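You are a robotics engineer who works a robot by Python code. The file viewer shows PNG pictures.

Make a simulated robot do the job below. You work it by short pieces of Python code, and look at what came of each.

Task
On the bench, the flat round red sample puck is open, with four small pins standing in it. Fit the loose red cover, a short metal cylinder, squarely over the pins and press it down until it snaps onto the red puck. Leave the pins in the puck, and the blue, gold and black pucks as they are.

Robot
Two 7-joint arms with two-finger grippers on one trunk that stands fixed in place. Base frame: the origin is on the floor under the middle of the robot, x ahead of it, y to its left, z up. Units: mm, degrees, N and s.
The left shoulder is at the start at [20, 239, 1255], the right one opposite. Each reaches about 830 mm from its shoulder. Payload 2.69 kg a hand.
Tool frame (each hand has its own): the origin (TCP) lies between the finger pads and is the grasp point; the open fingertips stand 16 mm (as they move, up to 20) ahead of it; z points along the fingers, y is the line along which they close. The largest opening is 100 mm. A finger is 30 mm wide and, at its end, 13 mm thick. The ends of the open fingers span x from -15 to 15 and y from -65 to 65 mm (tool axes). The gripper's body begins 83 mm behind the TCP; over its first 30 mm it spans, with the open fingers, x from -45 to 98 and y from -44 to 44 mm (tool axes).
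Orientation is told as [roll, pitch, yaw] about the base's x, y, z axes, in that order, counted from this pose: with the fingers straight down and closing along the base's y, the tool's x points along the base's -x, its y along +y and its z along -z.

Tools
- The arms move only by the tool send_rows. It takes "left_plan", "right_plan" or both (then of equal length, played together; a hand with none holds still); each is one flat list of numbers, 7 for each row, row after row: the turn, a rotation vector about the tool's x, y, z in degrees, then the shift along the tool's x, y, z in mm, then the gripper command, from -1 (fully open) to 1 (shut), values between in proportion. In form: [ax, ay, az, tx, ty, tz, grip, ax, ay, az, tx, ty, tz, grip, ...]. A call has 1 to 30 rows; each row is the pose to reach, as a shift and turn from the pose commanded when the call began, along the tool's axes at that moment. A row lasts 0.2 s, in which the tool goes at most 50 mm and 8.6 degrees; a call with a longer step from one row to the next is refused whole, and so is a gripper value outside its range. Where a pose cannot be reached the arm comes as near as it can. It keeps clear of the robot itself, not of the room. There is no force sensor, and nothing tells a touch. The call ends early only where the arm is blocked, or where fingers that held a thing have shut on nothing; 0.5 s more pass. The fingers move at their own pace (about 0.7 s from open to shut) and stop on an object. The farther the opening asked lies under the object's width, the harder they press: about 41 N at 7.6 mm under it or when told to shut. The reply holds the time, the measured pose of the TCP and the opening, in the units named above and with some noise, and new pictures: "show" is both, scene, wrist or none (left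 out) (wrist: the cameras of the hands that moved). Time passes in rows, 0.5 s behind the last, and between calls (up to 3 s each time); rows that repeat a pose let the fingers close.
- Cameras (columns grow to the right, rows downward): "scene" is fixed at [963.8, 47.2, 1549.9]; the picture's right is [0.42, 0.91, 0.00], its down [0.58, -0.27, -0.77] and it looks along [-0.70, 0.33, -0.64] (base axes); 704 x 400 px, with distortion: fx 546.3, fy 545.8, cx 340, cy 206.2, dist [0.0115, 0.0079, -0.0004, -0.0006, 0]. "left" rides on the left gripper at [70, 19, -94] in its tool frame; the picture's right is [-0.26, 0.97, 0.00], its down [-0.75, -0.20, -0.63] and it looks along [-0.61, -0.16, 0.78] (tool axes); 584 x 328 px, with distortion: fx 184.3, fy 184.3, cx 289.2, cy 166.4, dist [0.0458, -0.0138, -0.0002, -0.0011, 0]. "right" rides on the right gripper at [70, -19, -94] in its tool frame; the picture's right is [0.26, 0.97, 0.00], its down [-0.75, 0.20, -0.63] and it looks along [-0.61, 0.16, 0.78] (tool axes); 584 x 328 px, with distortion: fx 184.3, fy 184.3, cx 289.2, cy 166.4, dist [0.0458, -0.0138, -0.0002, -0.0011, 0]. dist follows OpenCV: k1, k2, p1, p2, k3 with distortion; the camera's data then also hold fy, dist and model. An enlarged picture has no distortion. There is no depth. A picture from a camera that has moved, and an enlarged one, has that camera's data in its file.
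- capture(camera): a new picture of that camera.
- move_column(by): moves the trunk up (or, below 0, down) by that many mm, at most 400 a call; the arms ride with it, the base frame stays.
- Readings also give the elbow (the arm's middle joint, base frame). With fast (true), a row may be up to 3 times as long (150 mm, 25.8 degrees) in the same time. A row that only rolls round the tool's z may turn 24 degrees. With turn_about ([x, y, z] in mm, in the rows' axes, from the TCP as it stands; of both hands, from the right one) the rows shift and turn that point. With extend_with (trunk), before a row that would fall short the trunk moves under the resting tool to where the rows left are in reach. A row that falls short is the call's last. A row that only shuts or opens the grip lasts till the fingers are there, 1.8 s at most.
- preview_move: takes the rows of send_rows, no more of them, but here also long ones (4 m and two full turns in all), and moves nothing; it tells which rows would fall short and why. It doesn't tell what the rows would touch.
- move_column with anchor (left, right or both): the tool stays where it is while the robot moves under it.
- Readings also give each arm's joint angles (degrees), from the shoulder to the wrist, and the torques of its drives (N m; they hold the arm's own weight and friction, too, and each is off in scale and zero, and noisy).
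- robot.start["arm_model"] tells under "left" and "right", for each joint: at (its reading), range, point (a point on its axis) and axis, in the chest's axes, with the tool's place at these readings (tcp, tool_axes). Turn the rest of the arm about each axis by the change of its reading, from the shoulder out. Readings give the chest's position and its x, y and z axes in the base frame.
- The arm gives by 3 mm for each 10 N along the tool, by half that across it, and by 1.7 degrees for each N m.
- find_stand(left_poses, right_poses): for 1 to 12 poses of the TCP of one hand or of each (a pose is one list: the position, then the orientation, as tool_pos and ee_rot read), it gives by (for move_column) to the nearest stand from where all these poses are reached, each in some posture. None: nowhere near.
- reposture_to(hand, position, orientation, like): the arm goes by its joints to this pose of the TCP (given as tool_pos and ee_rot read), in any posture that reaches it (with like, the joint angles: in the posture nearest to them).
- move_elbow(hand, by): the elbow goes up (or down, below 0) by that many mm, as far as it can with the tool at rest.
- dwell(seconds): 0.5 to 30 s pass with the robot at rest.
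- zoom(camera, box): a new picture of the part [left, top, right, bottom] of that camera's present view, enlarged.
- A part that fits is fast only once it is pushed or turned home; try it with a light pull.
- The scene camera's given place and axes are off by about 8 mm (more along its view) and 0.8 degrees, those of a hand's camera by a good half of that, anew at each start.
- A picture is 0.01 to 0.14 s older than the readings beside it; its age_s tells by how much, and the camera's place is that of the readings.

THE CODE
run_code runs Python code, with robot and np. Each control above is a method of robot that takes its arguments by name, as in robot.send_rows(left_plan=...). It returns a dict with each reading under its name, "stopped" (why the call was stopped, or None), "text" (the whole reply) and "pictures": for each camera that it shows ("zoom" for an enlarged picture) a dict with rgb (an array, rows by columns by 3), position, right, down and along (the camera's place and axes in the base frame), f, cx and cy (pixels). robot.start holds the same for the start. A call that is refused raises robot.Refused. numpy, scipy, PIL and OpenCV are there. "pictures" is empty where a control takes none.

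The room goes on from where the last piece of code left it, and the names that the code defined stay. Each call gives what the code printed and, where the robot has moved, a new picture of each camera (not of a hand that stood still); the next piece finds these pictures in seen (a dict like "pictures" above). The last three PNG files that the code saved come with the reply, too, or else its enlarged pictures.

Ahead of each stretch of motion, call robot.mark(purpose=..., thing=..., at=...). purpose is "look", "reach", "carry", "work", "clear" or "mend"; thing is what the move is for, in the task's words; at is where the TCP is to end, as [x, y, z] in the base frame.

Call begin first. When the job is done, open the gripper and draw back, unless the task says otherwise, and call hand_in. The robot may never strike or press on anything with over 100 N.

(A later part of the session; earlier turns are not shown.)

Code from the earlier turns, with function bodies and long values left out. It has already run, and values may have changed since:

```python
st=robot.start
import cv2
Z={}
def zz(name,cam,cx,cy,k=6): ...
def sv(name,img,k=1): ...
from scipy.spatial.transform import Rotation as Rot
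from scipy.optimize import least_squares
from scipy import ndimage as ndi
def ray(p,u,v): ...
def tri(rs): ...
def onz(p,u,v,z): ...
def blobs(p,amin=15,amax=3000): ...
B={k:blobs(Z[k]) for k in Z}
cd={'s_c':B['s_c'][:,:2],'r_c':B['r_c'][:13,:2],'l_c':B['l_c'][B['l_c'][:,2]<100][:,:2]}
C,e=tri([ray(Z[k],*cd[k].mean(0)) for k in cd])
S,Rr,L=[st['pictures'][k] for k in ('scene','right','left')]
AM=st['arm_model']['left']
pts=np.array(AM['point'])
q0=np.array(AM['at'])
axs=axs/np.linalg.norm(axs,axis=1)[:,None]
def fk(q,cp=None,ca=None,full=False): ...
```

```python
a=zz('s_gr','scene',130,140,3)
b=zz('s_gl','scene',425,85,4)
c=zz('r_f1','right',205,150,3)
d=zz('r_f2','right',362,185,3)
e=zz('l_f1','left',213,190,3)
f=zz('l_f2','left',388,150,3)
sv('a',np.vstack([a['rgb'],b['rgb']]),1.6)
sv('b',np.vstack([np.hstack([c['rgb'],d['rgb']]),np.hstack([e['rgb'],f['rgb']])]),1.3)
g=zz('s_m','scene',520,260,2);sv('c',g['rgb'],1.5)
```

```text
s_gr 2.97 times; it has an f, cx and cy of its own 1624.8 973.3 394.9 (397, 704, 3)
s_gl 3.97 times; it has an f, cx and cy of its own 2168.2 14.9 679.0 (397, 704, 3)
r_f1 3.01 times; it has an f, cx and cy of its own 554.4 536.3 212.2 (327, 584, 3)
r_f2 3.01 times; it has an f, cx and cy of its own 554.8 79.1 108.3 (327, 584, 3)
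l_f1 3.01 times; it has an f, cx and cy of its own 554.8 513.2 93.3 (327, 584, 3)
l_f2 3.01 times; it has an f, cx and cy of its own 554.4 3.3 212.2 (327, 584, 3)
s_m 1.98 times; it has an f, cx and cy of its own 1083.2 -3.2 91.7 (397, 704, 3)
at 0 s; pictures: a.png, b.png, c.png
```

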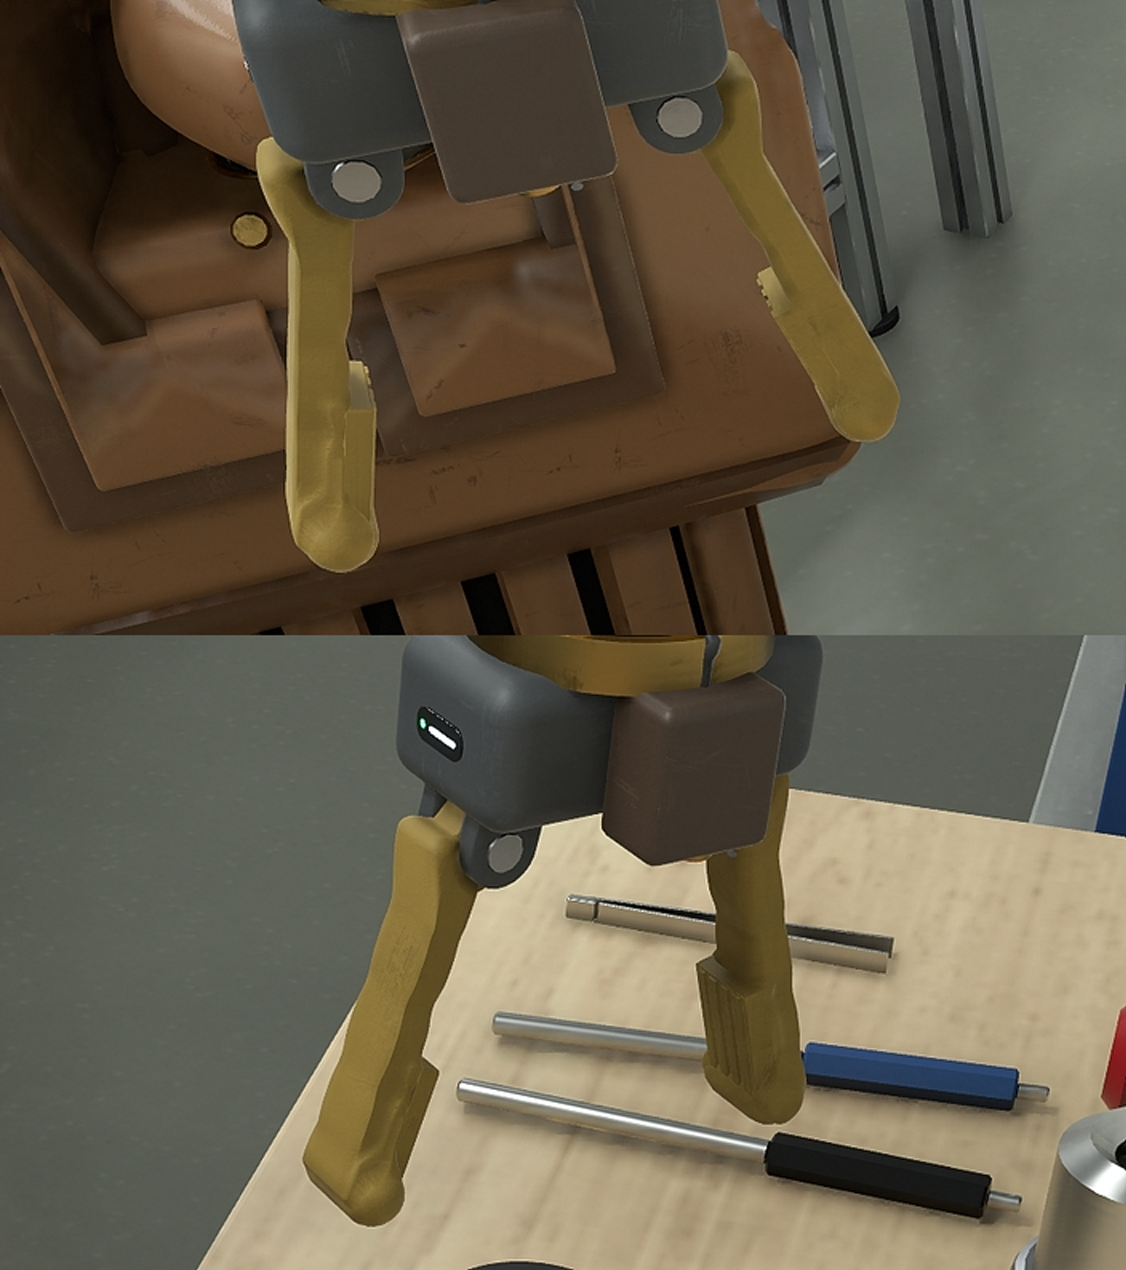

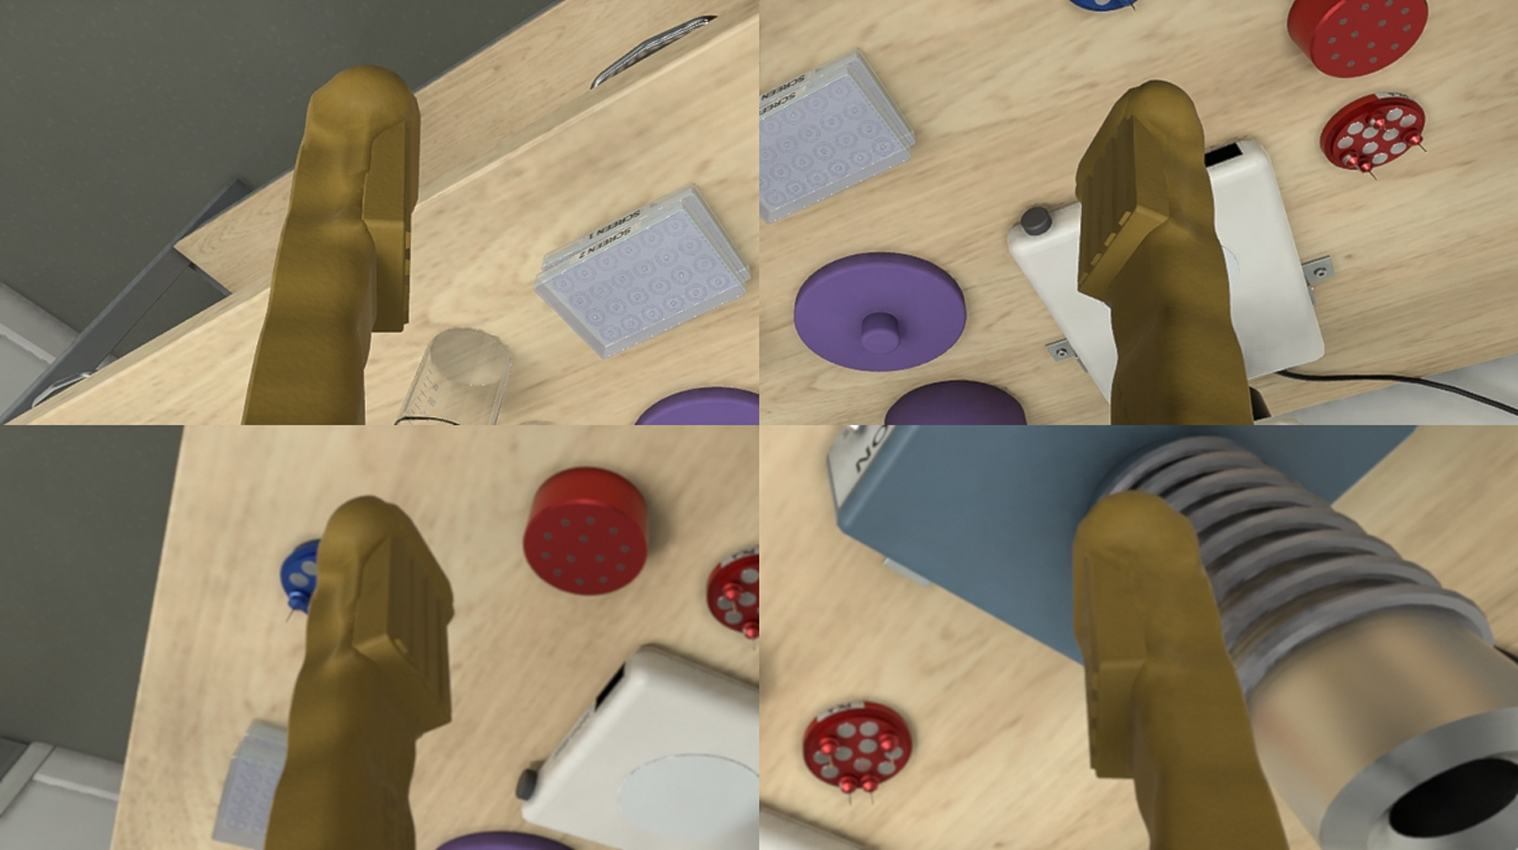

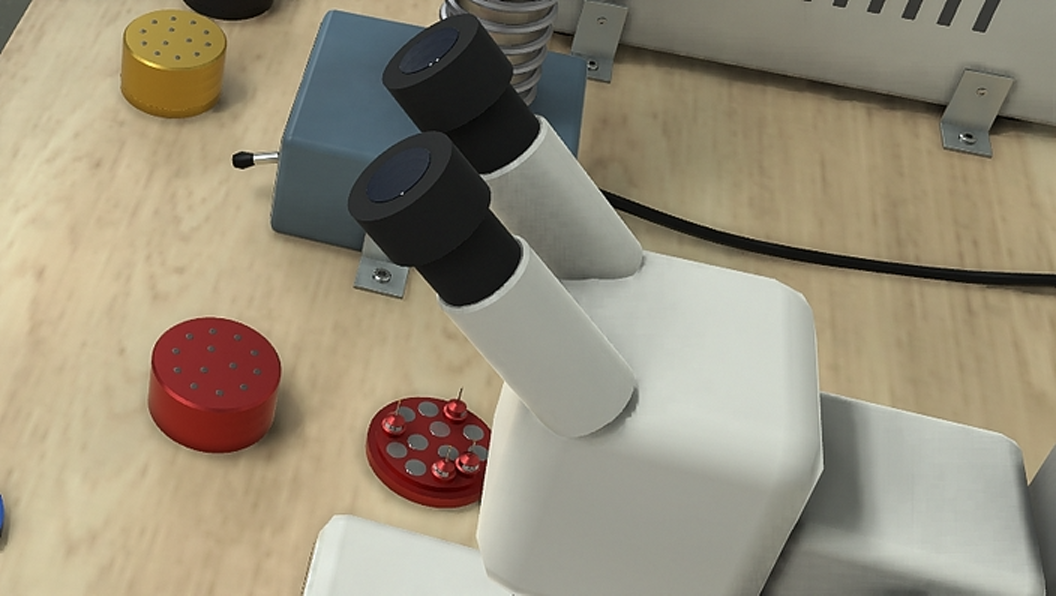

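```python
R0=np.diag([-1.,1,-1])
def Rof(rpy): return Rot.from_euler('xyz',rpy,degrees=True).as_matrix()@R0
def rpyof(R): return Rot.from_matrix(R@R0).as_euler('xyz',degrees=True)
def tool_x(p,u,v,x,pos,rot):
    o,d=ray(p,u,v);R=Rof(rot);o=R.T@(o-np.array(pos));d=R.T@d
    return o+d*(x-o[0])/d[0]
rp,rr=st['right_tool_pos'],st['right_ee_rot']
for n,(u,v,x) in {'piv1':(356,181,-20),'piv2':(679,117,-20),'pad1top':(375,407,-13),'pad1bot':(371,508,-13),'tip1':(340,572,-12),'pad2top':(772,313,-13),'pad2bot':(826,400,-13),'tip2':(875,440,-12)}.items():
    print(n,tool_x(Z['s_gr'],u/1.6,v/1.6,x,rp,rr))
for n,(k,u,v,x) in {'p1top':('r_f1',404,221,13),'p1bot':('r_f1',403,120,13),'p1topfar':('r_f1',404,331,-13),'p2top':('r_f2',1139-759,205,13),'p2bot':('r_f2',1132-759,117,13),'p2topfar':('r_f2',1080-759,292,-13)}.items():
    print(n,tool_x(Z[k],u/1.3,v/1.3,x,rp,rr))
print(tool_x(Rr,484/2.5,640/2.5,20,rp,rr),tool_x(Rr,950/2.5,696/2.5,20,rp,rr))
def proj(p,X):
    D=np.atleast_2d(X)-p['position'];z=D@p['along']
    return np.stack([p['cx']+p['f']*(D@p['right'])/z,p['cy']+p['f']*(D@p['down'])/z],1)
def circ(c,r,n=360):
    a=np.linspace(0,2*np.pi,n,endpoint=False);return np.array(c)+r*np.stack([np.cos(a),np.sin(a),0*a],1)
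def draw(p,curves,k=2,col=(0,255,0)):
    im=cv2.resize(p['rgb'],None,fx=k,fy=k,interpolation=cv2.INTER_CUBIC).copy()
    im=(255*(im/255.)**0.7).astype(np.uint8)
    for X in curves:
        for u,v in proj(p,X):
            x,y=int(round((u+.5)*k-.5)),int(round((v+.5)*k-.5))
            if 0<=x<im.shape[1] and 0<=y<im.shape[0]: im[y,x]=col
    return im
def outline(p,seed):
    im=p['rgb'].astype(float);red=(im[...,0]-im[...,1])/(im[...,0]+im[...,1]+1)
    k=4;red=cv2.resize(red,None,fx=k,fy=k,interpolation=cv2.INTER_LINEAR)
    m=ndi.binary_fill_holes(red>0.24);lab,n=ndi.label(m);m=lab==lab[int(seed[1]*k),int(seed[0]*k)]
    c=max(cv2.findContours(m.astype(np.uint8),cv2.RETR_EXTERNAL,cv2.CHAIN_APPROX_NONE)[0],key=len)[:,0]
    return (c+.5)/k-.5
ang=np.linspace(0,2*np.pi,72,endpoint=False);Nn=np.stack([np.cos(ang),np.sin(ang)])
for k in cd:
    c=np.mean([onz(Z[k],u,v,C[2]) for u,v in cd[k]],0)
    P=np.array([onz(Z[k],u,v,C[2]) for u,v in cd[k]]);ro=np.sort(np.linalg.norm(P-c,axis=1))[3:].mean()
    sup=(outline(Z[k],cd[k].mean(0))@Nn).max(0)
    def f(x):
        X=np.vstack([circ(c,x[0]-x[2]),circ(c-[0,0,x[2]],x[0]),circ(c-[0,0,x[1]],x[0])])
        return (proj(Z[k],X)@Nn).max(0)-sup
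    s=least_squares(f,[33,30,1]);print(k,ro,s.x,s.x/ro*21.5,np.std(s.fun))
```

```text
piv1 [-20.   -38.69 -69.32]
piv2 [-20.    24.9  -68.88]
pad1top [-13.   -49.9  -13.35]
pad1bot [-13.   -57.57  11.28]
tip1 [-12.   -68.19  26.34]
pad2top [-13.    35.01 -13.87]
pad2bot [-13.    42.48  12.02]
tip2 [-12.    51.68  26.84]
p1top [ 13.   -40.41 -20.74]
p1bot [ 13.   -47.92   2.87]
p1topfar [-13.   -42.08 -14.57]
p2top [ 13.    38.36 -20.73]
p2bot [13.   44.51  2.18]
p2topfar [-13.    43.19 -14.84]
[ 20.   -29.04 -72.41] [ 20.    23.93 -72.28]
s_c 21.366436043941928 [33.12 33.18  1.75] [33.33 33.39  1.76] 0.6728359801444201
r_c 21.50680520046068 [33.06 32.97  1.31] [33.04 32.96  1.31] 0.5082425360545665
l_c 22.046663840045415 [33.8  33.58  1.51] [32.96 32.75  1.47] 0.5173577339879544
at 0 s; pictures: none, as the robot has not moved
```

```python
cmd_p=np.array(st['left_tool_pos'],float);cmd_R=Rof([0,0,0])
def rows(poses,p0=None,Rc=None):
    p0=cmd_p if p0 is None else p0;Rc=cmd_R if Rc is None else Rc
    out=[]
    for p,R,g in poses:
        out+=list(np.degrees(Rot.from_matrix(Rc.T@R).as_rotvec()))+list(Rc.T@(np.array(p)-p0))+[g]
    return [float(x) for x in out]
for pt in (-10,-15,-20):
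    Rg=Rof([0,pt,35])
    r=robot.preview_move(left_plan=rows([([482,393,990],Rg,-1),([495,401,920],Rg,-1),([495,401,970],Rg,-1),([576,488,970],Rg,-1),([576,488,912],Rg,-1)]))
    print(pt,Rg[:,2],r['text'])
```

```text
-10 [ 0.14  0.1  -0.98] every row is in reach
-15 [ 0.21  0.15 -0.97] every row is in reach
-20 [ 0.28  0.2  -0.94] every row is in reach
at 0 s; pictures: scene
```

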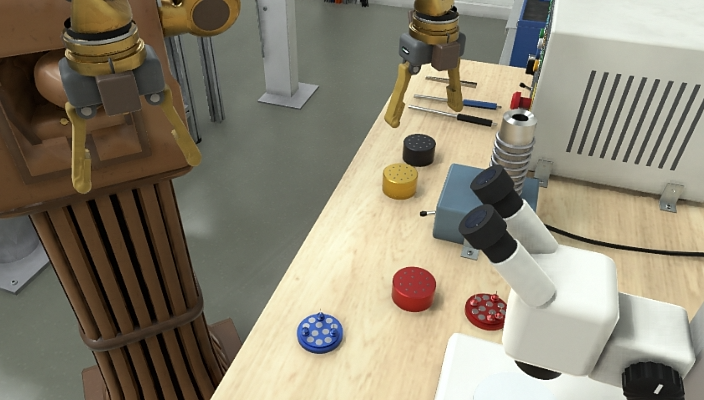

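```python
for pt in (0,-10,-15):
    Rg=Rof([0,pt,35])
    r=robot.preview_move(left_plan=rows([([482,393,990],Rg,-1),([495,401,920],Rg,-1),([495,401,970],Rg,-1),([576,488,970],Rg,-1),([576,488,905],Rg,-1)]+[([576+9*i,488+4*i,905],Rg,-1) for i in range(1,9)]))
    print(pt,r['text'])
```

```text
0 left hand would fall short: row 6, 7, 8, 9, 10, 11, 12, 13 (row 6: the arm is stretched; short by 11.0 mm and 0.0 degrees; no clear posture reaches the last pose from here; with extend_with the robot looks for a place from which the rows are in reach)
-10 left hand would fall short: row 9, 10, 11, 12, 13 (row 9: the arm is stretched; short by 6.0 mm and 0.0 degrees; no clear posture reaches the last pose from here; with extend_with the robot looks for a place from which the rows are in reach)
-15 left hand would fall short: row 11, 12, 13 (row 11: the arm is stretched; short by 8.0 mm and 0.0 degrees; no clear posture reaches the last pose from here; with extend_with the robot looks for a place from which the rows are in reach)
at 0 s; pictures: scene
```

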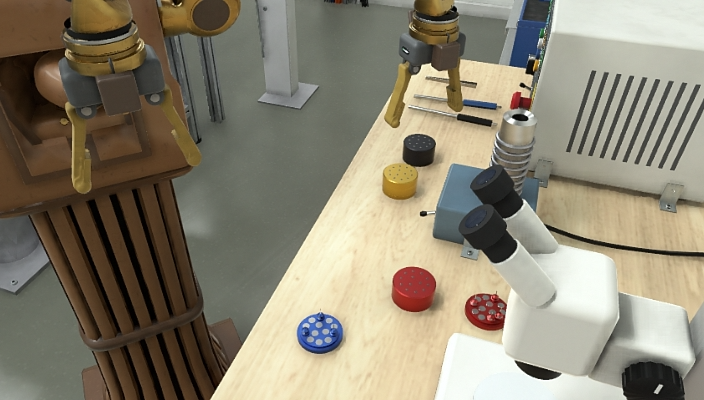

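```python
from scipy.spatial.transform import Slerp
Rg=Rof([0,-12,35])
LOG=[]
def send(poses,show='none'):
    global cmd_p,cmd_R
    r=robot.send_rows(left_plan=rows(poses),show=show)
    cmd_p=np.array(poses[-1][0],float);cmd_R=poses[-1][1]
    LOG.append(r)
    print('stopped',r['stopped'],'t',r['time_s'],'cmd',cmd_p,rpyof(cmd_R))
    for k in r:
        if k.startswith('left') or k.startswith('chest'): print(' ',k,r[k])
    return r
def ease(n):
    t=np.arange(1,n+1)/n;return 0.5-0.5*np.cos(np.pi*t)
def bez(P,s):
    P=[np.array(p,float) for p in P]
    while len(P)>1: P=[a*(1-s)+b*s for a,b in zip(P[:-1],P[1:])]
    return P[0]
def path(P,R1,g,n):
    sl=Slerp([0,1],Rot.from_matrix([cmd_R,R1]))
    return [(bez([cmd_p]+list(P),s),sl(min(s,1)).as_matrix(),g) for s in ease(n)]
G=np.array([495.5,401.5,920]);pre=G-65*Rg[:,2]
robot.mark(purpose='reach',thing='red cover',at=G.tolist())
r1=send(path([pre-70*Rg[:,2],pre],Rg,-1,12))
```

```text
stopped None t 3.8 cmd [484.43 393.75 983.58] [ -0. -12.  35.]
  left_tool_pos [482.3, 389.9, 983.5]
  left_ee_rot [-0.1, -11.5, 35.1]
  left_gripper_width 100.0
  left_joint angles [130.5, 6.8, -17.0, 103.4, 18.6, -16.0, 2.4]
  left_joint torques [15.06, -2.6, -1.43, -3.55, -0.01, 0.23, 0.09]
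  left_elbow [280.5, 286.2, 1440.5]
  left joints allow a turn about the tool's z of [240.0, -200.0]
  chest position [21.1, -0.3, 1254.9]
  chest axes [[0.9999, -0.0003, -0.0172], [0.0003, 1.0, 0.0], [0.0172, 0.0, 0.9999]]
at 4 s; pictures: scene, left
```

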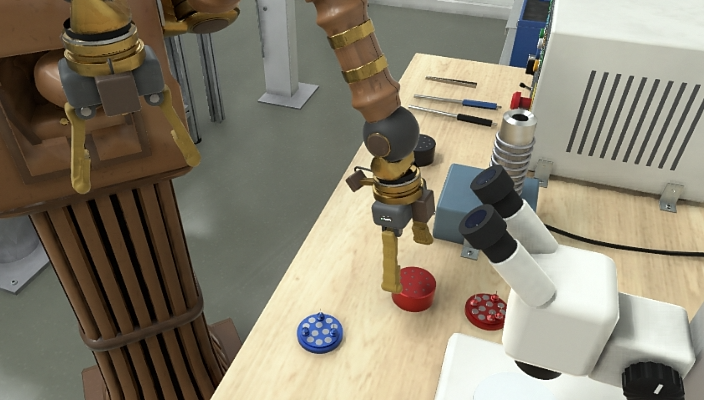

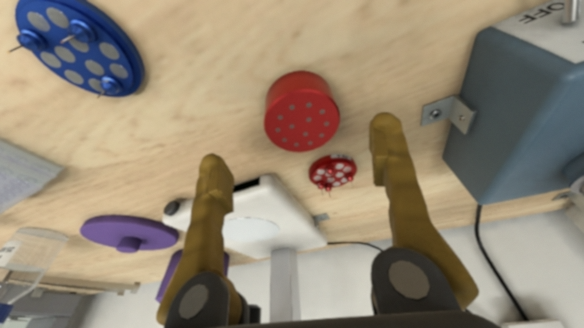

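```python
r=robot.capture(camera='left');print(r['text'],r.keys())
a=zz('l1_c','left',302,112,3.3);b=zz('l1_p','left',332,174,6)
camT=np.array([70,19,-94.])
def campose(p): return np.array(p['position'],float),np.stack([p['right'],p['down'],p['along']],1)
o,Rc=campose(L);Rt=Rof(st['left_ee_rot']);camR=Rt.T@Rc;camT0=Rt.T@(o-st['left_tool_pos']);print(camR,camT0)
def toolof(p):
    o,Rc=campose(p);R=Rot.from_matrix(Rc@camR.T).as_matrix();return o-R@camT,R
for p in (L,Z['l_c'],Z['l_p'],Z['l_f1'],seen['left'],r['pictures']['left'],a,b):
    t,R=toolof(p);print(p['position'],t,rpyof(R))
sv('a',np.vstack([a['rgb'],b['rgb']]),2)
print(blobs(a));print(blobs(b))
```

```text
taken dict_keys(['stopped', 'text', 'taken', 'pictures'])
l1_c 3.33 times; it has an f, cx and cy of its own 614.2 250.0 342.4 (327, 584, 3)
l1_p 6.00 times; it has an f, cx and cy of its own 1106.3 37.4 118.1 (327, 584, 3)
[[-0.26 -0.75 -0.61]
 [ 0.97 -0.2  -0.16]
 [ 0.   -0.63  0.78]] [ 70.83  16.97 -94.68]
[ 265.6  511.7 1230.8] [ 335.76  492.37 1136.99] [-0.2 -0.1  0. ]
[ 265.6  511.7 1230.8] [ 335.76  492.37 1136.99] [-0.2 -0.1  0. ]
[ 265.6  511.7 1230.8] [ 335.76  492.37 1136.99] [-0.2 -0.1  0. ]
[ 265.6  511.7 1230.8] [ 335.76  492.37 1136.99] [-0.2 -0.1  0. ]
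[ 397.7  354.3 1063.7] [480.44 388.89 985.89] [ -0.22 -11.68  35.15]
[ 397.7  354.3 1063.7] [480.44 388.89 985.89] [ -0.22 -11.68  35.15]
[ 397.7  354.3 1063.7] [480.44 388.89 985.89] [ -0.22 -11.68  35.15]
[ 397.7  354.3 1063.7] [480.44 388.89 985.89] [ -0.22 -11.68  35.15]
[[314.51 138.53 200.  ]
 [259.13 145.9  197.  ]
 [359.03 160.78 184.  ]
 [219.74 178.86 172.  ]
 [313.93 186.53 164.  ]
 [373.79 200.06 156.  ]
 [258.37 208.85 153.  ]
 [211.86 220.42 147.  ]
 [304.21 233.83 134.  ]
 [357.2  238.62 130.  ]
 [233.59 253.75 126.  ]
 [319.53 263.74 116.  ]
 [273.87 269.25 115.  ]]
[[ 338.21  117.88 1240.  ]
 [ 382.66  133.99 1079.  ]
 [ 278.84  183.2  1614.  ]
 [ 226.29  151.03 1137.  ]
 [ 338.69  168.2  1051.  ]
 [ 205.94  185.75  980.  ]
 [ 365.12  201.99  791.  ]
 [ 320.02  223.6   878.  ]]
at 4 s; pictures: a.png
```

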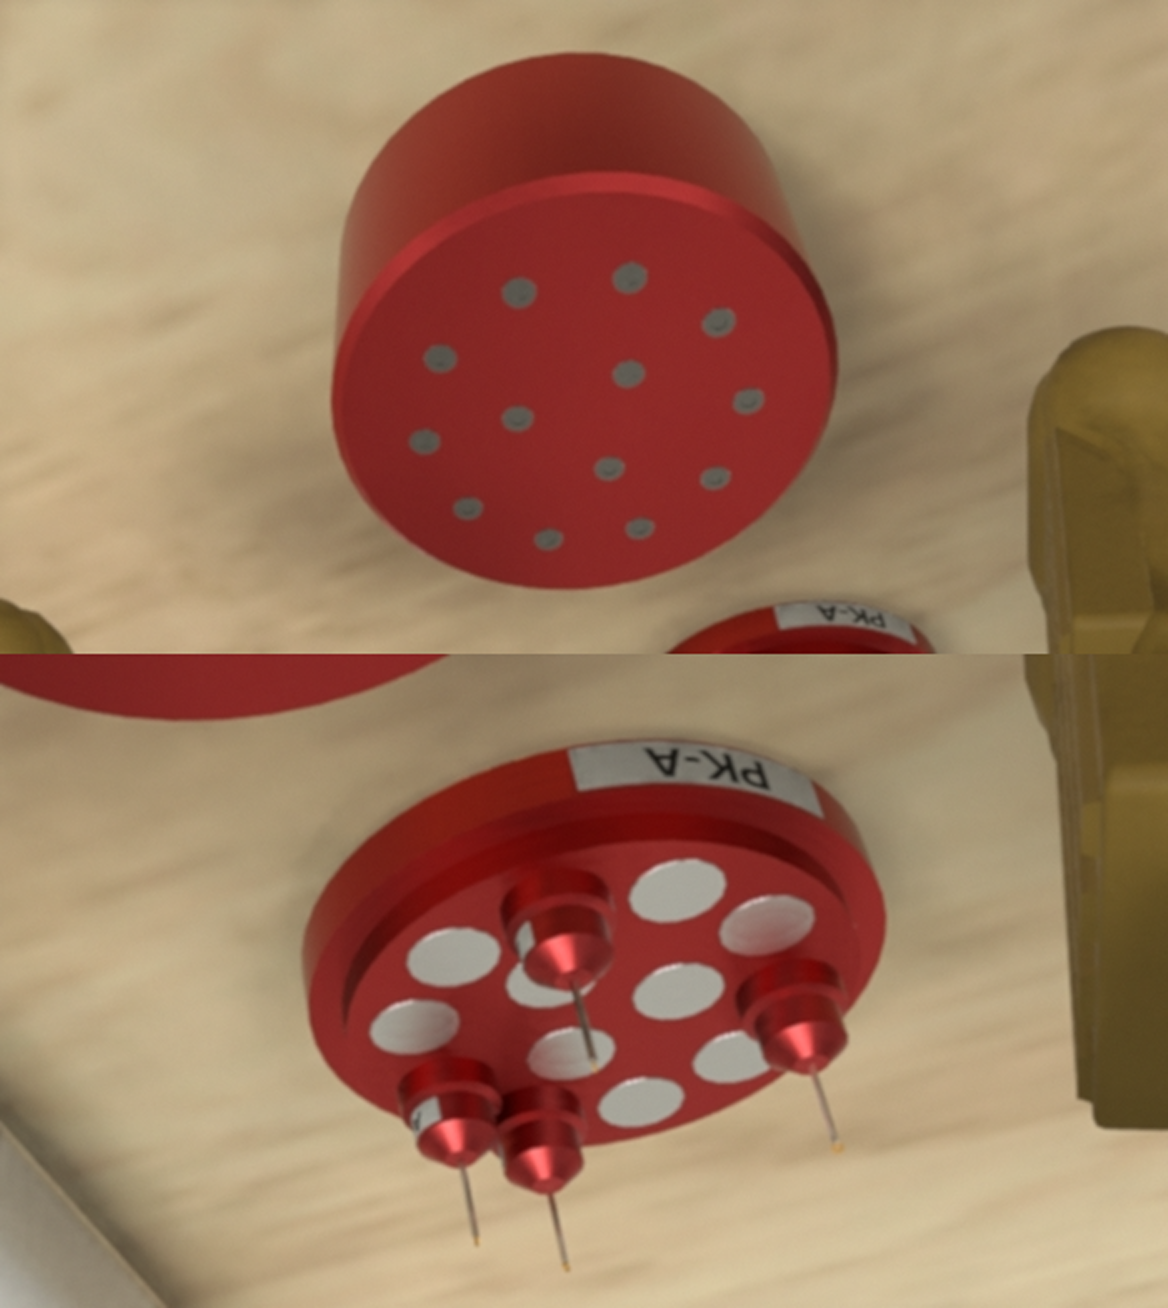

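```python
def pat(a0):
    A=np.radians(np.r_[a0+36*np.arange(10),a0+120*np.arange(3)]);r=np.r_[[21.5]*10,[9.0]*3]
    return np.stack([r*np.cos(A),r*np.sin(A),0*A],1)
def match(p,uv,X,tol=12):
    pr=proj(p,X);best=None
    for i in range(len(pr)):
        for j in range(len(uv)):
            d=np.linalg.norm(pr[:,None]+(uv[j]-pr[i])-uv[None],axis=2)
            sc=np.minimum(d.min(0),tol).sum()
            if best is None or sc<best[0]: best=(sc,d)
    d=best[1];ok=d.min(0)<tol
    return d.argmin(0)[ok],uv[ok]
cd['l1_c']=blobs(Z['l1_c'])[:,:2]
bp=blobs(Z['l1_p'])
pd={'s_p':B['s_p'][[2,4,5,6,8],:2],'r_p':B['r_p'][[7,8,10,11,12,13,14,15],:2],'l_p':B['l_p'][[6,7,10,11,14],:2],'l1_p':bp[[0,1,3,4,5,7],:2]}
Pk=np.array([573.3,483.2,905.7])
obs=[]
for k in cd: obs.append((k,'c')+match(Z[k],cd[k],C+pat(45.1)))
for k in pd: obs.append((k,'p')+match(Z[k],pd[k],Pk+pat(8.6)))
print([(o[0],o[2]) for o in obs])
def corr(p,e):
    o,Rc=campose(p);Rc=Rot.from_matrix(Rc).as_matrix();R2=Rc@Rot.from_rotvec(np.radians(e[3:6])).as_matrix()
    q=dict(p);q['position']=o+Rc@e[:3];q['right'],q['down'],q['along']=R2.T;return q
def unpack(x): return dict(s=x[0:6],r=x[6:12],l=x[12:18],c=x[18:22],p=x[22:26],sc=x[26],n0=x[27:33],n1=x[33:39])
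def camof(k,u):
    t=k.split('_')[0]
    return corr(Z[k],{'s':u['s'],'r':u['r'],'l':u['l']+u['n0'],'l1':u['l']+u['n1']}[t])
def res(x):
    u=unpack(x);out=[]
    for k,w,idx,uv in obs:
        X=u[w][:3]+u['sc']*pat(u[w][3])[idx]
        out.append((proj(camof(k,u),X)-uv).ravel()/(0.15 if w=='c' else 0.4))
    out+=[u['s']/[5,5,8,.5,.5,.5],u['r']/[3,3,3,.3,.3,.3],u['l']/[3,3,3,.3,.3,.3],u['n0']/[.7,.7,.7,.1,.1,.1],u['n1']/[.7,.7,.7,.1,.1,.1],[(u['sc']-1)/0.03]]
    return np.concatenate(out)
x0=np.r_[np.zeros(18),C,45.1,Pk,8.6,1,np.zeros(12)]
s=least_squares(res,x0);U=unpack(s.x);print(U,s.cost,len(s.fun))
print(unpack(np.sqrt(np.diag(np.linalg.inv(s.jac.T@s.jac)))))
for k,w,idx,uv in obs: print(k,np.abs(proj(camof(k,U),U[w][:3]+U['sc']*pat(U[w][3])[idx])-uv).max())
def pnp(p,idx,uv,x0):
    f=lambda x:(proj(p,x[:3]+Rot.from_rotvec(np.radians([x[4],x[5],0])).apply(pat(x[3])[idx]))-uv).ravel()
    s=least_squares(f,np.r_[x0[:4],0,0]);return s.x,s.fun.std()
for k,w,idx,uv in obs: print(k,pnp(Z[k],idx,uv,U[w]))
```

```text
[('s_c', array([ 3,  4,  2, 11,  5,  1, 10, 12,  6,  0,  7,  9,  8])), ('r_c', array([ 4,  5,  3,  6, 11,  2, 12,  7, 10,  1,  8,  0,  9])), ('l_c', array([ 3,  4,  2,  5, 11,  1,  6, 12, 10,  0,  7,  9,  8])), ('l1_c', array([ 4,  5,  3,  6, 11,  2, 12,  7, 10,  1,  8,  0,  9])), ('s_p', array([ 4, 11, 12,  7,  8])), ('r_p', array([ 5,  4,  7, 11,  8, 10,  2,  1])), ('l_p', array([ 4,  5, 11, 12, 10])), ('l1_p', array([ 5,  4,  7, 11,  8,  1]))]
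{'s': array([ 1.  , -3.45,  6.63,  0.4 ,  0.44,  0.05]), 'r': array([ 2.19,  1.13, -3.79,  0.2 ,  0.15, -0.25]), 'l': array([-3.54, -2.57,  2.81,  0.08,  0.16,  0.09]), 'c': array([488.82, 403.09, 930.05,  45.15]), 'p': array([567.53, 486.27, 909.61,   8.22]), 'sc': np.float64(0.9950788319805981), 'n0': array([ 0.15, -0.02, -0.  ,  0.  ,  0.06, -0.01]), 'n1': array([-0.34, -0.12,  0.16,  0.01, -0.04,  0.03])} 22.864010073955626 183
{'s': array([2.29, 1.99, 3.06, 0.07, 0.13, 0.11]), 'r': array([2.1 , 1.96, 2.02, 0.07, 0.11, 0.13]), 'l': array([1.46, 2.08, 1.65, 0.09, 0.13, 0.13]), 'c': array([1.38, 1.38, 2.5 , 0.15]), 'p': array([1.38, 1.39, 2.56, 0.18]), 'sc': np.float64(0.004069681152300153), 'n0': array([0.65, 0.59, 0.66, 0.08, 0.08, 0.08]), 'n1': array([0.64, 0.59, 0.65, 0.08, 0.08, 0.07])}
s_c 0.05912606598734271
r_c 0.06056652861829548
l_c 0.0990431018021809
l1_c 0.06858302300258856
s_p 0.9469729921631256
r_p 0.4201662006521474
l_p 0.516173556832598
l1_p 1.0279014309738272
s_c (array([493.19, 393.69, 923.93,  45.51,  -0.34,  -0.26]), np.float64(0.025542676274302838))
r_c (array([494.62, 403.12, 925.36,  44.87,   0.1 ,  -0.15]), np.float64(0.0276372991617837))
l_c (array([490.89, 404.4 , 933.11,  45.1 ,  -0.16,  -0.  ]), np.float64(0.03442955892089035))
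l1_c (array([487.8 , 406.31, 933.64,  45.11,  -0.16,  -0.12]), np.float64(0.02252422308698863))
s_p (array([565.69, 484.25, 893.05,   8.55,  -0.08,   0.86]), np.float64(0.25569552841266335))
r_p (array([573.81, 485.54, 905.99,   7.81,  -0.04,  -0.34]), np.float64(0.16239342742116408))
l_p (array([573.63, 487.41, 908.47,   7.92,  -0.86,  -0.34]), np.float64(0.16220557756697646))
l1_p (array([566.39, 489.37, 913.66,   8.1 ,  -0.29,  -0.33]), np.float64(0.36502427251863745))
at 4 s; pictures: none, as the robot has not moved
```

```python
def br(im,g=0.6): return (255*(im/255.)**g).astype(np.uint8)
ims=[zz('l1_a','left',194,299),zz('l1_b','left',408,280),zz('l1_d','left',218,190),zz('l1_e','left',382,160),zz('r_a','right',194,256),zz('r_b','right',380,278),zz('r_d','right',208,155),zz('r_e','right',358,185)]
ims=[br(i['rgb']) for i in ims]
sv('a',np.vstack([np.hstack(ims[0:2]),np.hstack(ims[2:4])]),1)
sv('b',np.vstack([np.hstack(ims[4:6]),np.hstack(ims[6:8])]),1)
sv('c',zz('s1_g','scene',405,250,3)['rgb'],2)
```

```text
l1_a 6.11 times; it has an f, cx and cy of its own 1126.8 855.7 -624.4 (327, 584, 3)
l1_b 6.09 times; it has an f, cx and cy of its own 1121.6 -412.3 -510.2 (327, 584, 3)
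l1_d 6.01 times; it has an f, cx and cy of its own 1108.0 713.0 22.3 (327, 584, 3)
l1_e 6.01 times; it has an f, cx and cy of its own 1108.0 -257.5 201.8 (327, 584, 3)
r_a 6.05 times; it has an f, cx and cy of its own 1114.7 853.2 -367.4 (327, 584, 3)
r_b 6.09 times; it has an f, cx and cy of its own 1123.3 -249.3 -501.4 (327, 584, 3)
r_d 6.01 times; it has an f, cx and cy of its own 1108.0 771.4 231.7 (327, 584, 3)
r_e 6.01 times; it has an f, cx and cy of its own 1108.0 -116.5 52.1 (327, 584, 3)
s1_g 2.97 times; it has an f, cx and cy of its own 1623.8 158.9 68.1 (397, 704, 3)
at 4 s; pictures: a.png, b.png, c.png
```

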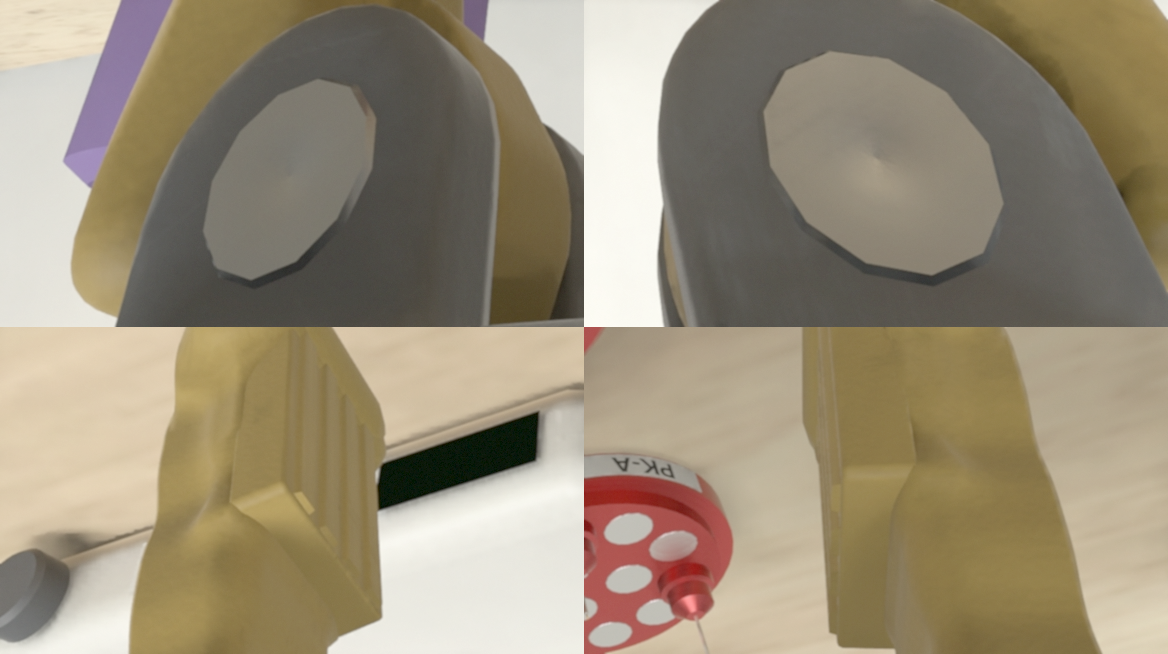

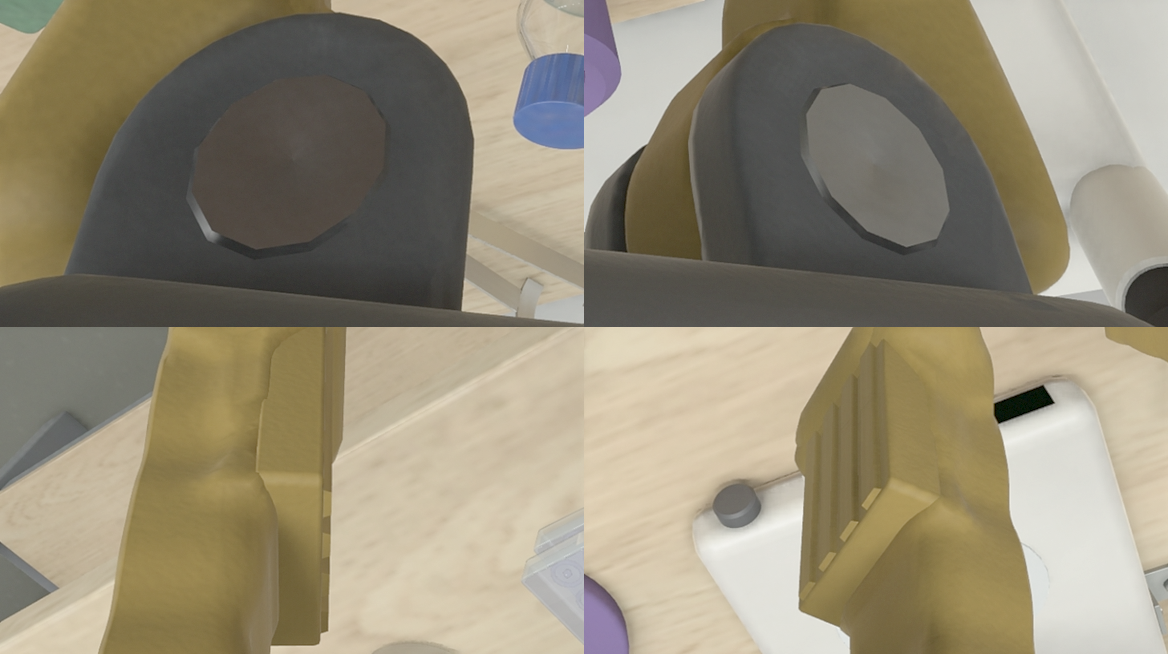

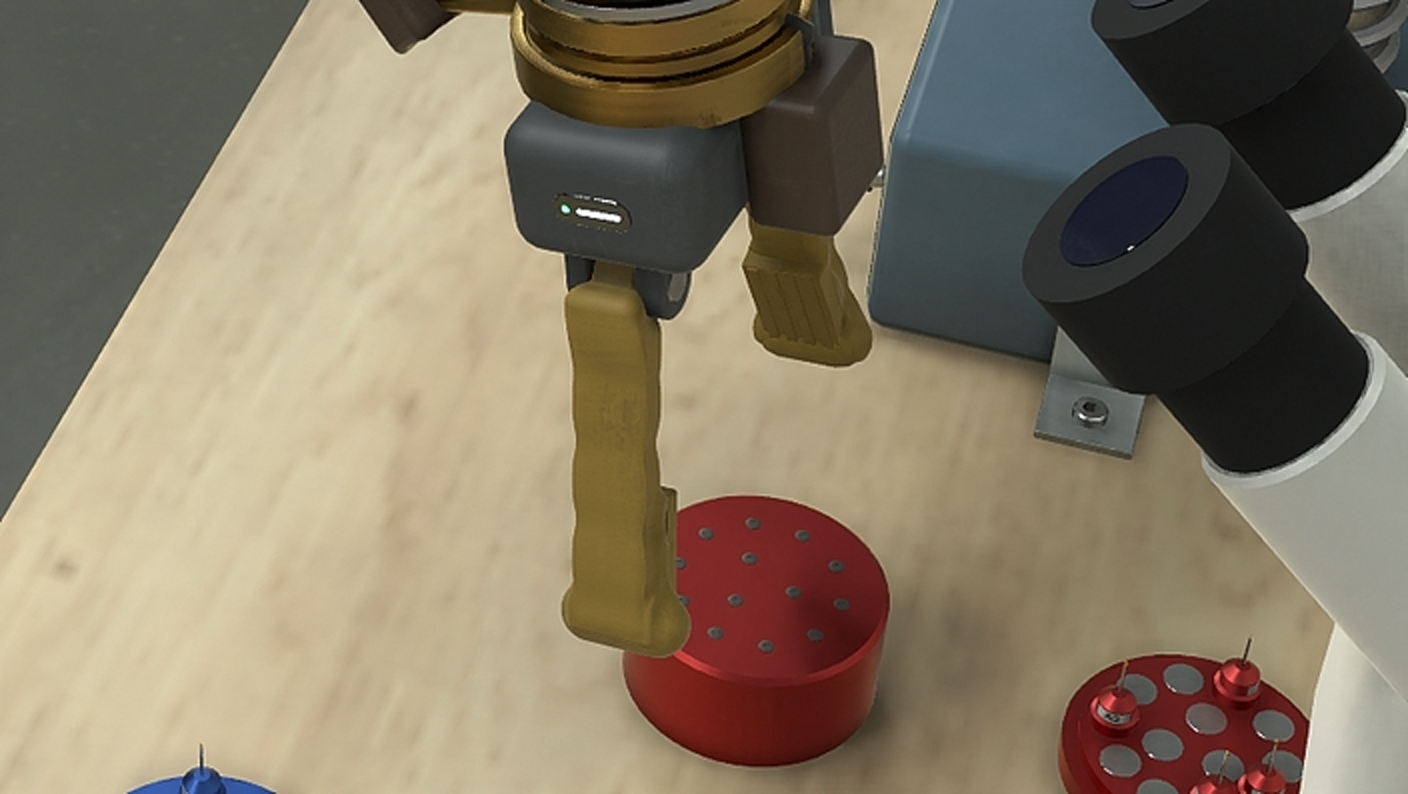

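```python
# (picture, hand-pose picture, feature, sign x, sign y, u, v, sigma)
fo=[('l1_a','l1','cap',1,-1,287,179,3),('l1_b','l1','cap',1,1,879-584,158,3),('r_a','r','cap',1,-1,295,157,3),('r_b','r','cap',1,1,876-584,163,3),
('l1_d','l1','pad',1,-1,283,486-327,4),('l1_d','l1','pad',-1,-1,381,618-327,4),('l1_e','l1','pad',1,1,843-584,466-327,4),('l1_e','l1','pad',-1,1,838-584,647-327,4),
('r_d','r','pad',1,-1,320,473-327,4),('r_d','r','pad',-1,-1,321,646-327,4),('r_e','r','pad',1,1,890-584,480-327,4),('r_e','r','pad',-1,1,800-584,611-327,4),
('s_gr','r','cap',-1,-1,356/1.6,181/1.6,2.5),('s_gr','r','cap',-1,1,679/1.6,117/1.6,2.5),('s_gl','l','cap',-1,-1,506/1.6,(853-635)/1.6,2.5),('s1_g','l1','cap',-1,-1,677/2,287/2,2)]
def toolof2(p,side):
    o,Rc=campose(p)
    if side=='l': cR,cT=camR,camT
    else: cR,cT=Rof(st['right_ee_rot']).T@campose(Rr)[1],camT*[1,-1,1]
    R=Rot.from_matrix(Rc@cR.T).as_matrix();return o-R@cT,R
HP={'l':toolof2(L,'l'),'l1':toolof2(Z['l1_c'],'l'),'r':toolof2(Rr,'r')}
def res2(x):
    u=unpack(x);F={'cap':x[39:42],'pad':x[42:45]};out=[res(x[:39])]
    for k,h,f,sx,sy,uu,vv,sg in fo:
        t,R=HP[h];X=t+R@(F[f]*[sx,sy,1])
        out.append((proj(corr(Z[k],u[k[0]]),X)[0]-[uu,vv])/sg)
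    return np.concatenate(out)
s2=least_squares(res2,np.r_[s.x,15,31,-72,12,42,-18]);U=unpack(s2.x);print(U,s2.x[39:],s2.cost);print(s2.fun[-32:])
print(unpack(np.sqrt(np.diag(np.linalg.inv(s2.jac.T@s2.jac)))))
t,R=HP['l1'];print('cover top in tool',R.T@(U['c'][:3]-t),'base rel',U['c'][:3]-t)
```

```text
{'s': array([-2.97, -5.95,  6.49,  0.37,  0.61,  0.2 ]), 'r': array([ 2.57, -1.31, -6.99,  0.17,  0.  , -0.05]), 'l': array([-3.78, -3.22,  1.08,  0.09,  0.03,  0.3 ]), 'c': array([486.81, 402.28, 930.84,  44.91]), 'p': array([565.97, 485.25, 910.39,   7.98]), 'sc': np.float64(0.9961726923708555), 'n0': array([ 0.02, -0.05, -0.32,  0.  ,  0.05, -0.03]), 'n1': array([ 0.21, -0.27, -0.49, -0.01, -0.07, -0.  ])} [ 12.41  31.79 -71.16  10.63  42.92 -17.61] 29.63833697933797
[ 0.01 -0.49 -0.39  0.4  -0.57 -0.25 -0.02  0.14 -0.12 -0.67  0.33  0.38  0.25  0.47  0.3  -0.06  0.87  0.59 -0.09 -0.45  0.73 -0.29  0.13 -0.13
 -0.15 -0.08 -0.2  -0.48 -0.62  0.1   0.82 -0.88]
{'s': array([1.25, 1.6 , 1.32, 0.06, 0.09, 0.06]), 'r': array([0.18, 1.18, 1.43, 0.06, 0.05, 0.07]), 'l': array([0.2 , 1.2 , 1.4 , 0.09, 0.09, 0.08]), 'c': array([0.59, 0.44, 1.9 , 0.08]), 'p': array([0.65, 0.58, 1.92, 0.12]), 'sc': np.float64(0.0013932285813153787), 'n0': array([0.53, 0.52, 0.48, 0.08, 0.07, 0.07]), 'n1': array([0.45, 0.44, 0.47, 0.08, 0.07, 0.07])}
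cover top in tool [-1.5   7.5  56.49] base rel [  6.37  13.39 -55.05]
at 4 s; pictures: none, as the robot has not moved
```

```python
Gt=U['c'][:3]-[0,0,1.5]+4.6*Rg[:,2]
off=cmd_p-HP['l1'][0]
G=Gt+off*0.8
robot.mark(purpose='reach',thing='red cover',at=Gt.tolist())
r2=send(path([G-25*Rg[:,2]],Rg,-1,1)[:0]+path([G-25*Rg[:,2],G],Rg,-1,6))
```

```text
stopped None t 5.5 cmd [490.79 406.71 923.  ] [  0. -12.  35.]
  left_tool_pos [488.6, 403.8, 922.7]
  left_ee_rot [-0.1, -11.5, 35.1]
  left_gripper_width 100.0
  left_joint angles [120.7, 11.0, -14.5, 97.1, 18.4, -11.8, 1.4]
  left_joint torques [15.34, -2.86, -0.91, -3.7, 0.01, 0.3, 0.14]
  left_elbow [304.9, 305.9, 1390.4]
  left joints allow a turn about the tool's z of [240.0, -210.0]
  chest position [21.3, -0.3, 1254.9]
  chest axes [[0.9998, -0.0002, -0.0173], [0.0002, 1.0, -0.0001], [0.0173, 0.0001, 0.9998]]
at 5 s; pictures: scene, left
```

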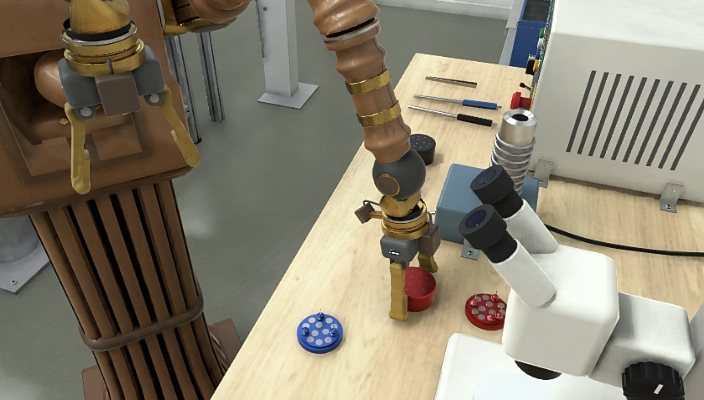

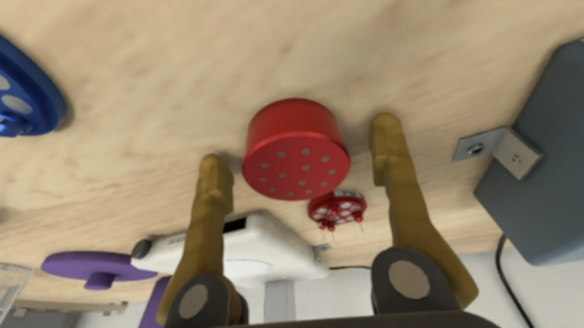

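```python
SC=U['sc']
def CL(k): return corr(Z[k],U[k[0]])
def pnp(p,idx,uv,x0):
    f=lambda x:(proj(p,x[:3]+SC*Rot.from_rotvec(np.radians([x[4],x[5],0])).apply(pat(x[3])[idx]))-uv).ravel()
    s=least_squares(f,np.r_[x0[:4],0,0],loss='soft_l1',f_scale=0.2);return s.x,s.fun.std()
def cover(k,x0,amax=600):
    p=CL(k);uv=blobs(p,amax=amax)[:,:2]
    idx,uv=match(p,uv,x0[:3]+pat(x0[3]));x,e=pnp(p,idx,uv,x0)
    print(k,'cover',x,'n',len(idx),'err %.2f'%e)
    if k[0]=='l':
        t,R=toolof(Z[k]);print('   tool',t,rpyof(R),'top in tool',R.T@(x[:3]-t),'axis',R.T@Rot.from_rotvec(np.radians([x[4],x[5],0])).apply([0,0,100]))
    return x
a=zz('l2_c','left',296,150,2.7);b=zz('l2_p','left',337,212,6)
x2=cover('l2_c',U['c'])
sv('a',np.vstack([a['rgb'],b['rgb']]),2)
sv('b',zz('s2_g','scene',414,295,6)['rgb'],1.5)
```

```text
l2_c 2.71 times; it has an f, cx and cy of its own 499.7 273.6 207.4 (327, 584, 3)
l2_p 6.03 times; it has an f, cx and cy of its own 1111.4 6.5 -109.4 (327, 584, 3)
l2_c cover [487.05 403.7  930.35  44.92   0.15  -0.09] n 13 err 0.04
   tool [486.83 403.04 924.41] [ -0.2  -11.76  35.13] top in tool [-1.75  0.39 -5.71] axis [-20.11  -0.47 -97.96]
s2_g 5.96 times; it has an f, cx and cy of its own 3253.7 -88.8 -330.8 (397, 704, 3)
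at 5 s; pictures: a.png, b.png
```

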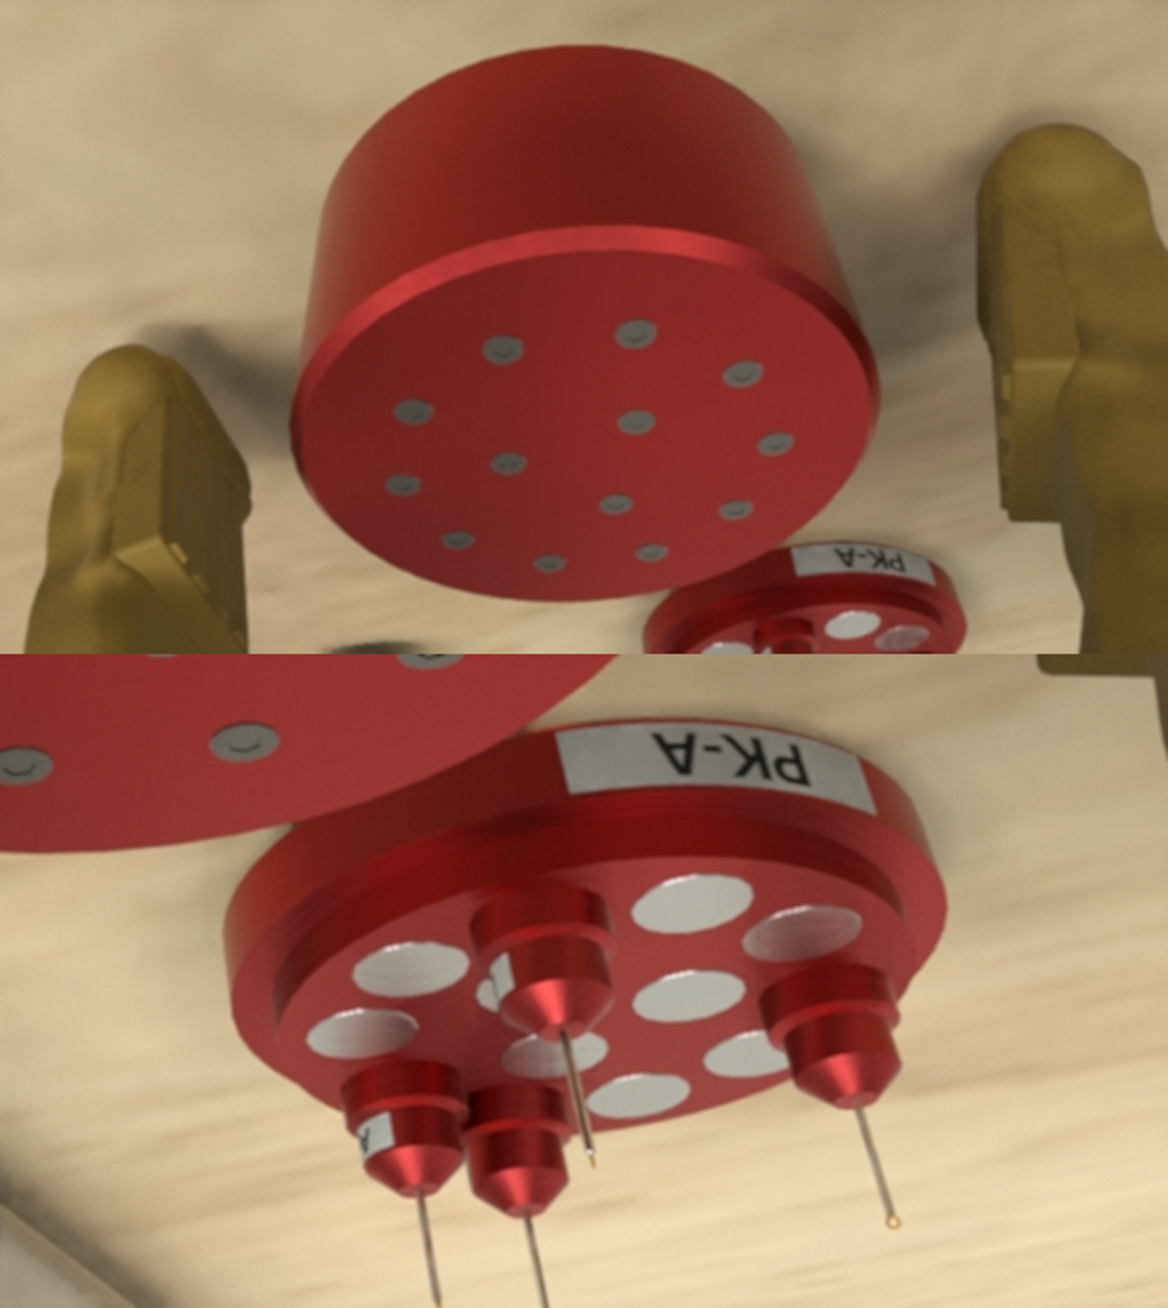

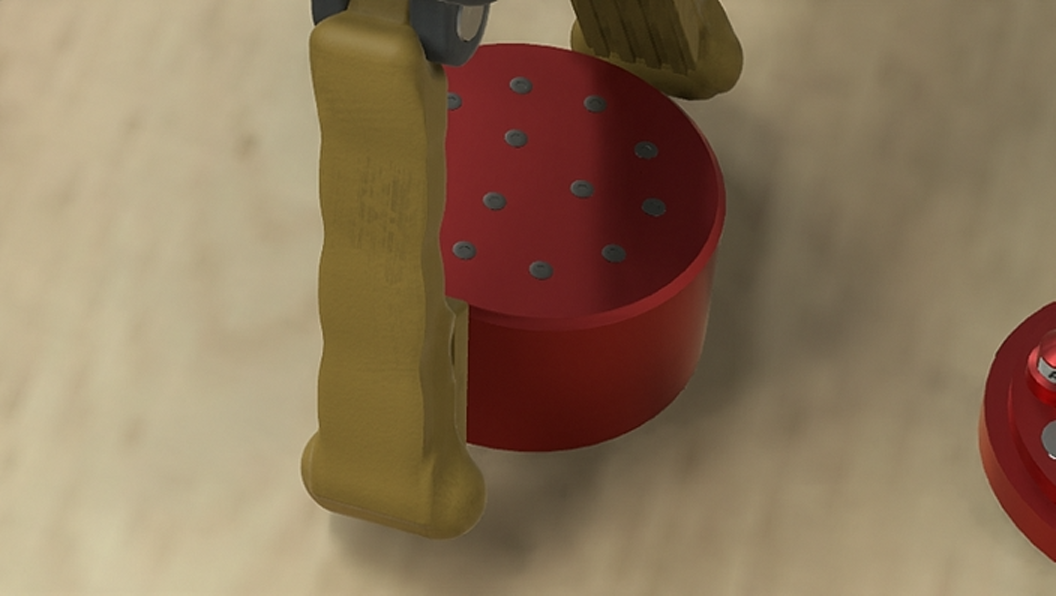

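```python
r3=send([(cmd_p,cmd_R,1)])
a=zz('l3_c','left',296,150,2.7)
x3=cover('l3_c',U['c'])
sv('a',a['rgb'],2)
sv('b',zz('s3_g','scene',414,295,6)['rgb'],1.5)
```

```text
stopped None t 6.6 cmd [490.79 406.71 923.  ] [  0. -12.  35.]
  left_tool_pos [488.6, 404.0, 922.7]
  left_ee_rot [-0.3, -11.9, 34.9]
  left_gripper_width 66.5
  left_joint angles [120.8, 11.1, -14.4, 97.3, 18.3, -11.3, 1.3]
  left_joint torques [15.98, -2.33, -0.88, -3.59, -0.04, 0.27, 0.04]
  left_elbow [304.0, 308.7, 1391.0]
  left joints allow a turn about the tool's z of [240.0, -210.0]
  chest position [21.2, -0.2, 1254.9]
  chest axes [[0.9999, -0.0002, -0.0173], [0.0002, 1.0, -0.0002], [0.0173, 0.0001, 0.9999]]
l3_c 2.71 times; it has an f, cx and cy of its own 499.7 273.6 207.4 (327, 584, 3)
l3_c cover [488.72 402.66 929.24  44.97  -0.01  -0.43] n 13 err 0.03
   tool [488.5  402.59 923.04] [ -0.35 -11.95  35.06] top in tool [-1.49 -0.11 -6.01] axis [-20.12  -0.15 -97.95]
s3_g 5.96 times; it has an f, cx and cy of its own 3253.7 -88.8 -330.8 (397, 704, 3)
at 7 s; pictures: scene, left, a.png, b.png
```

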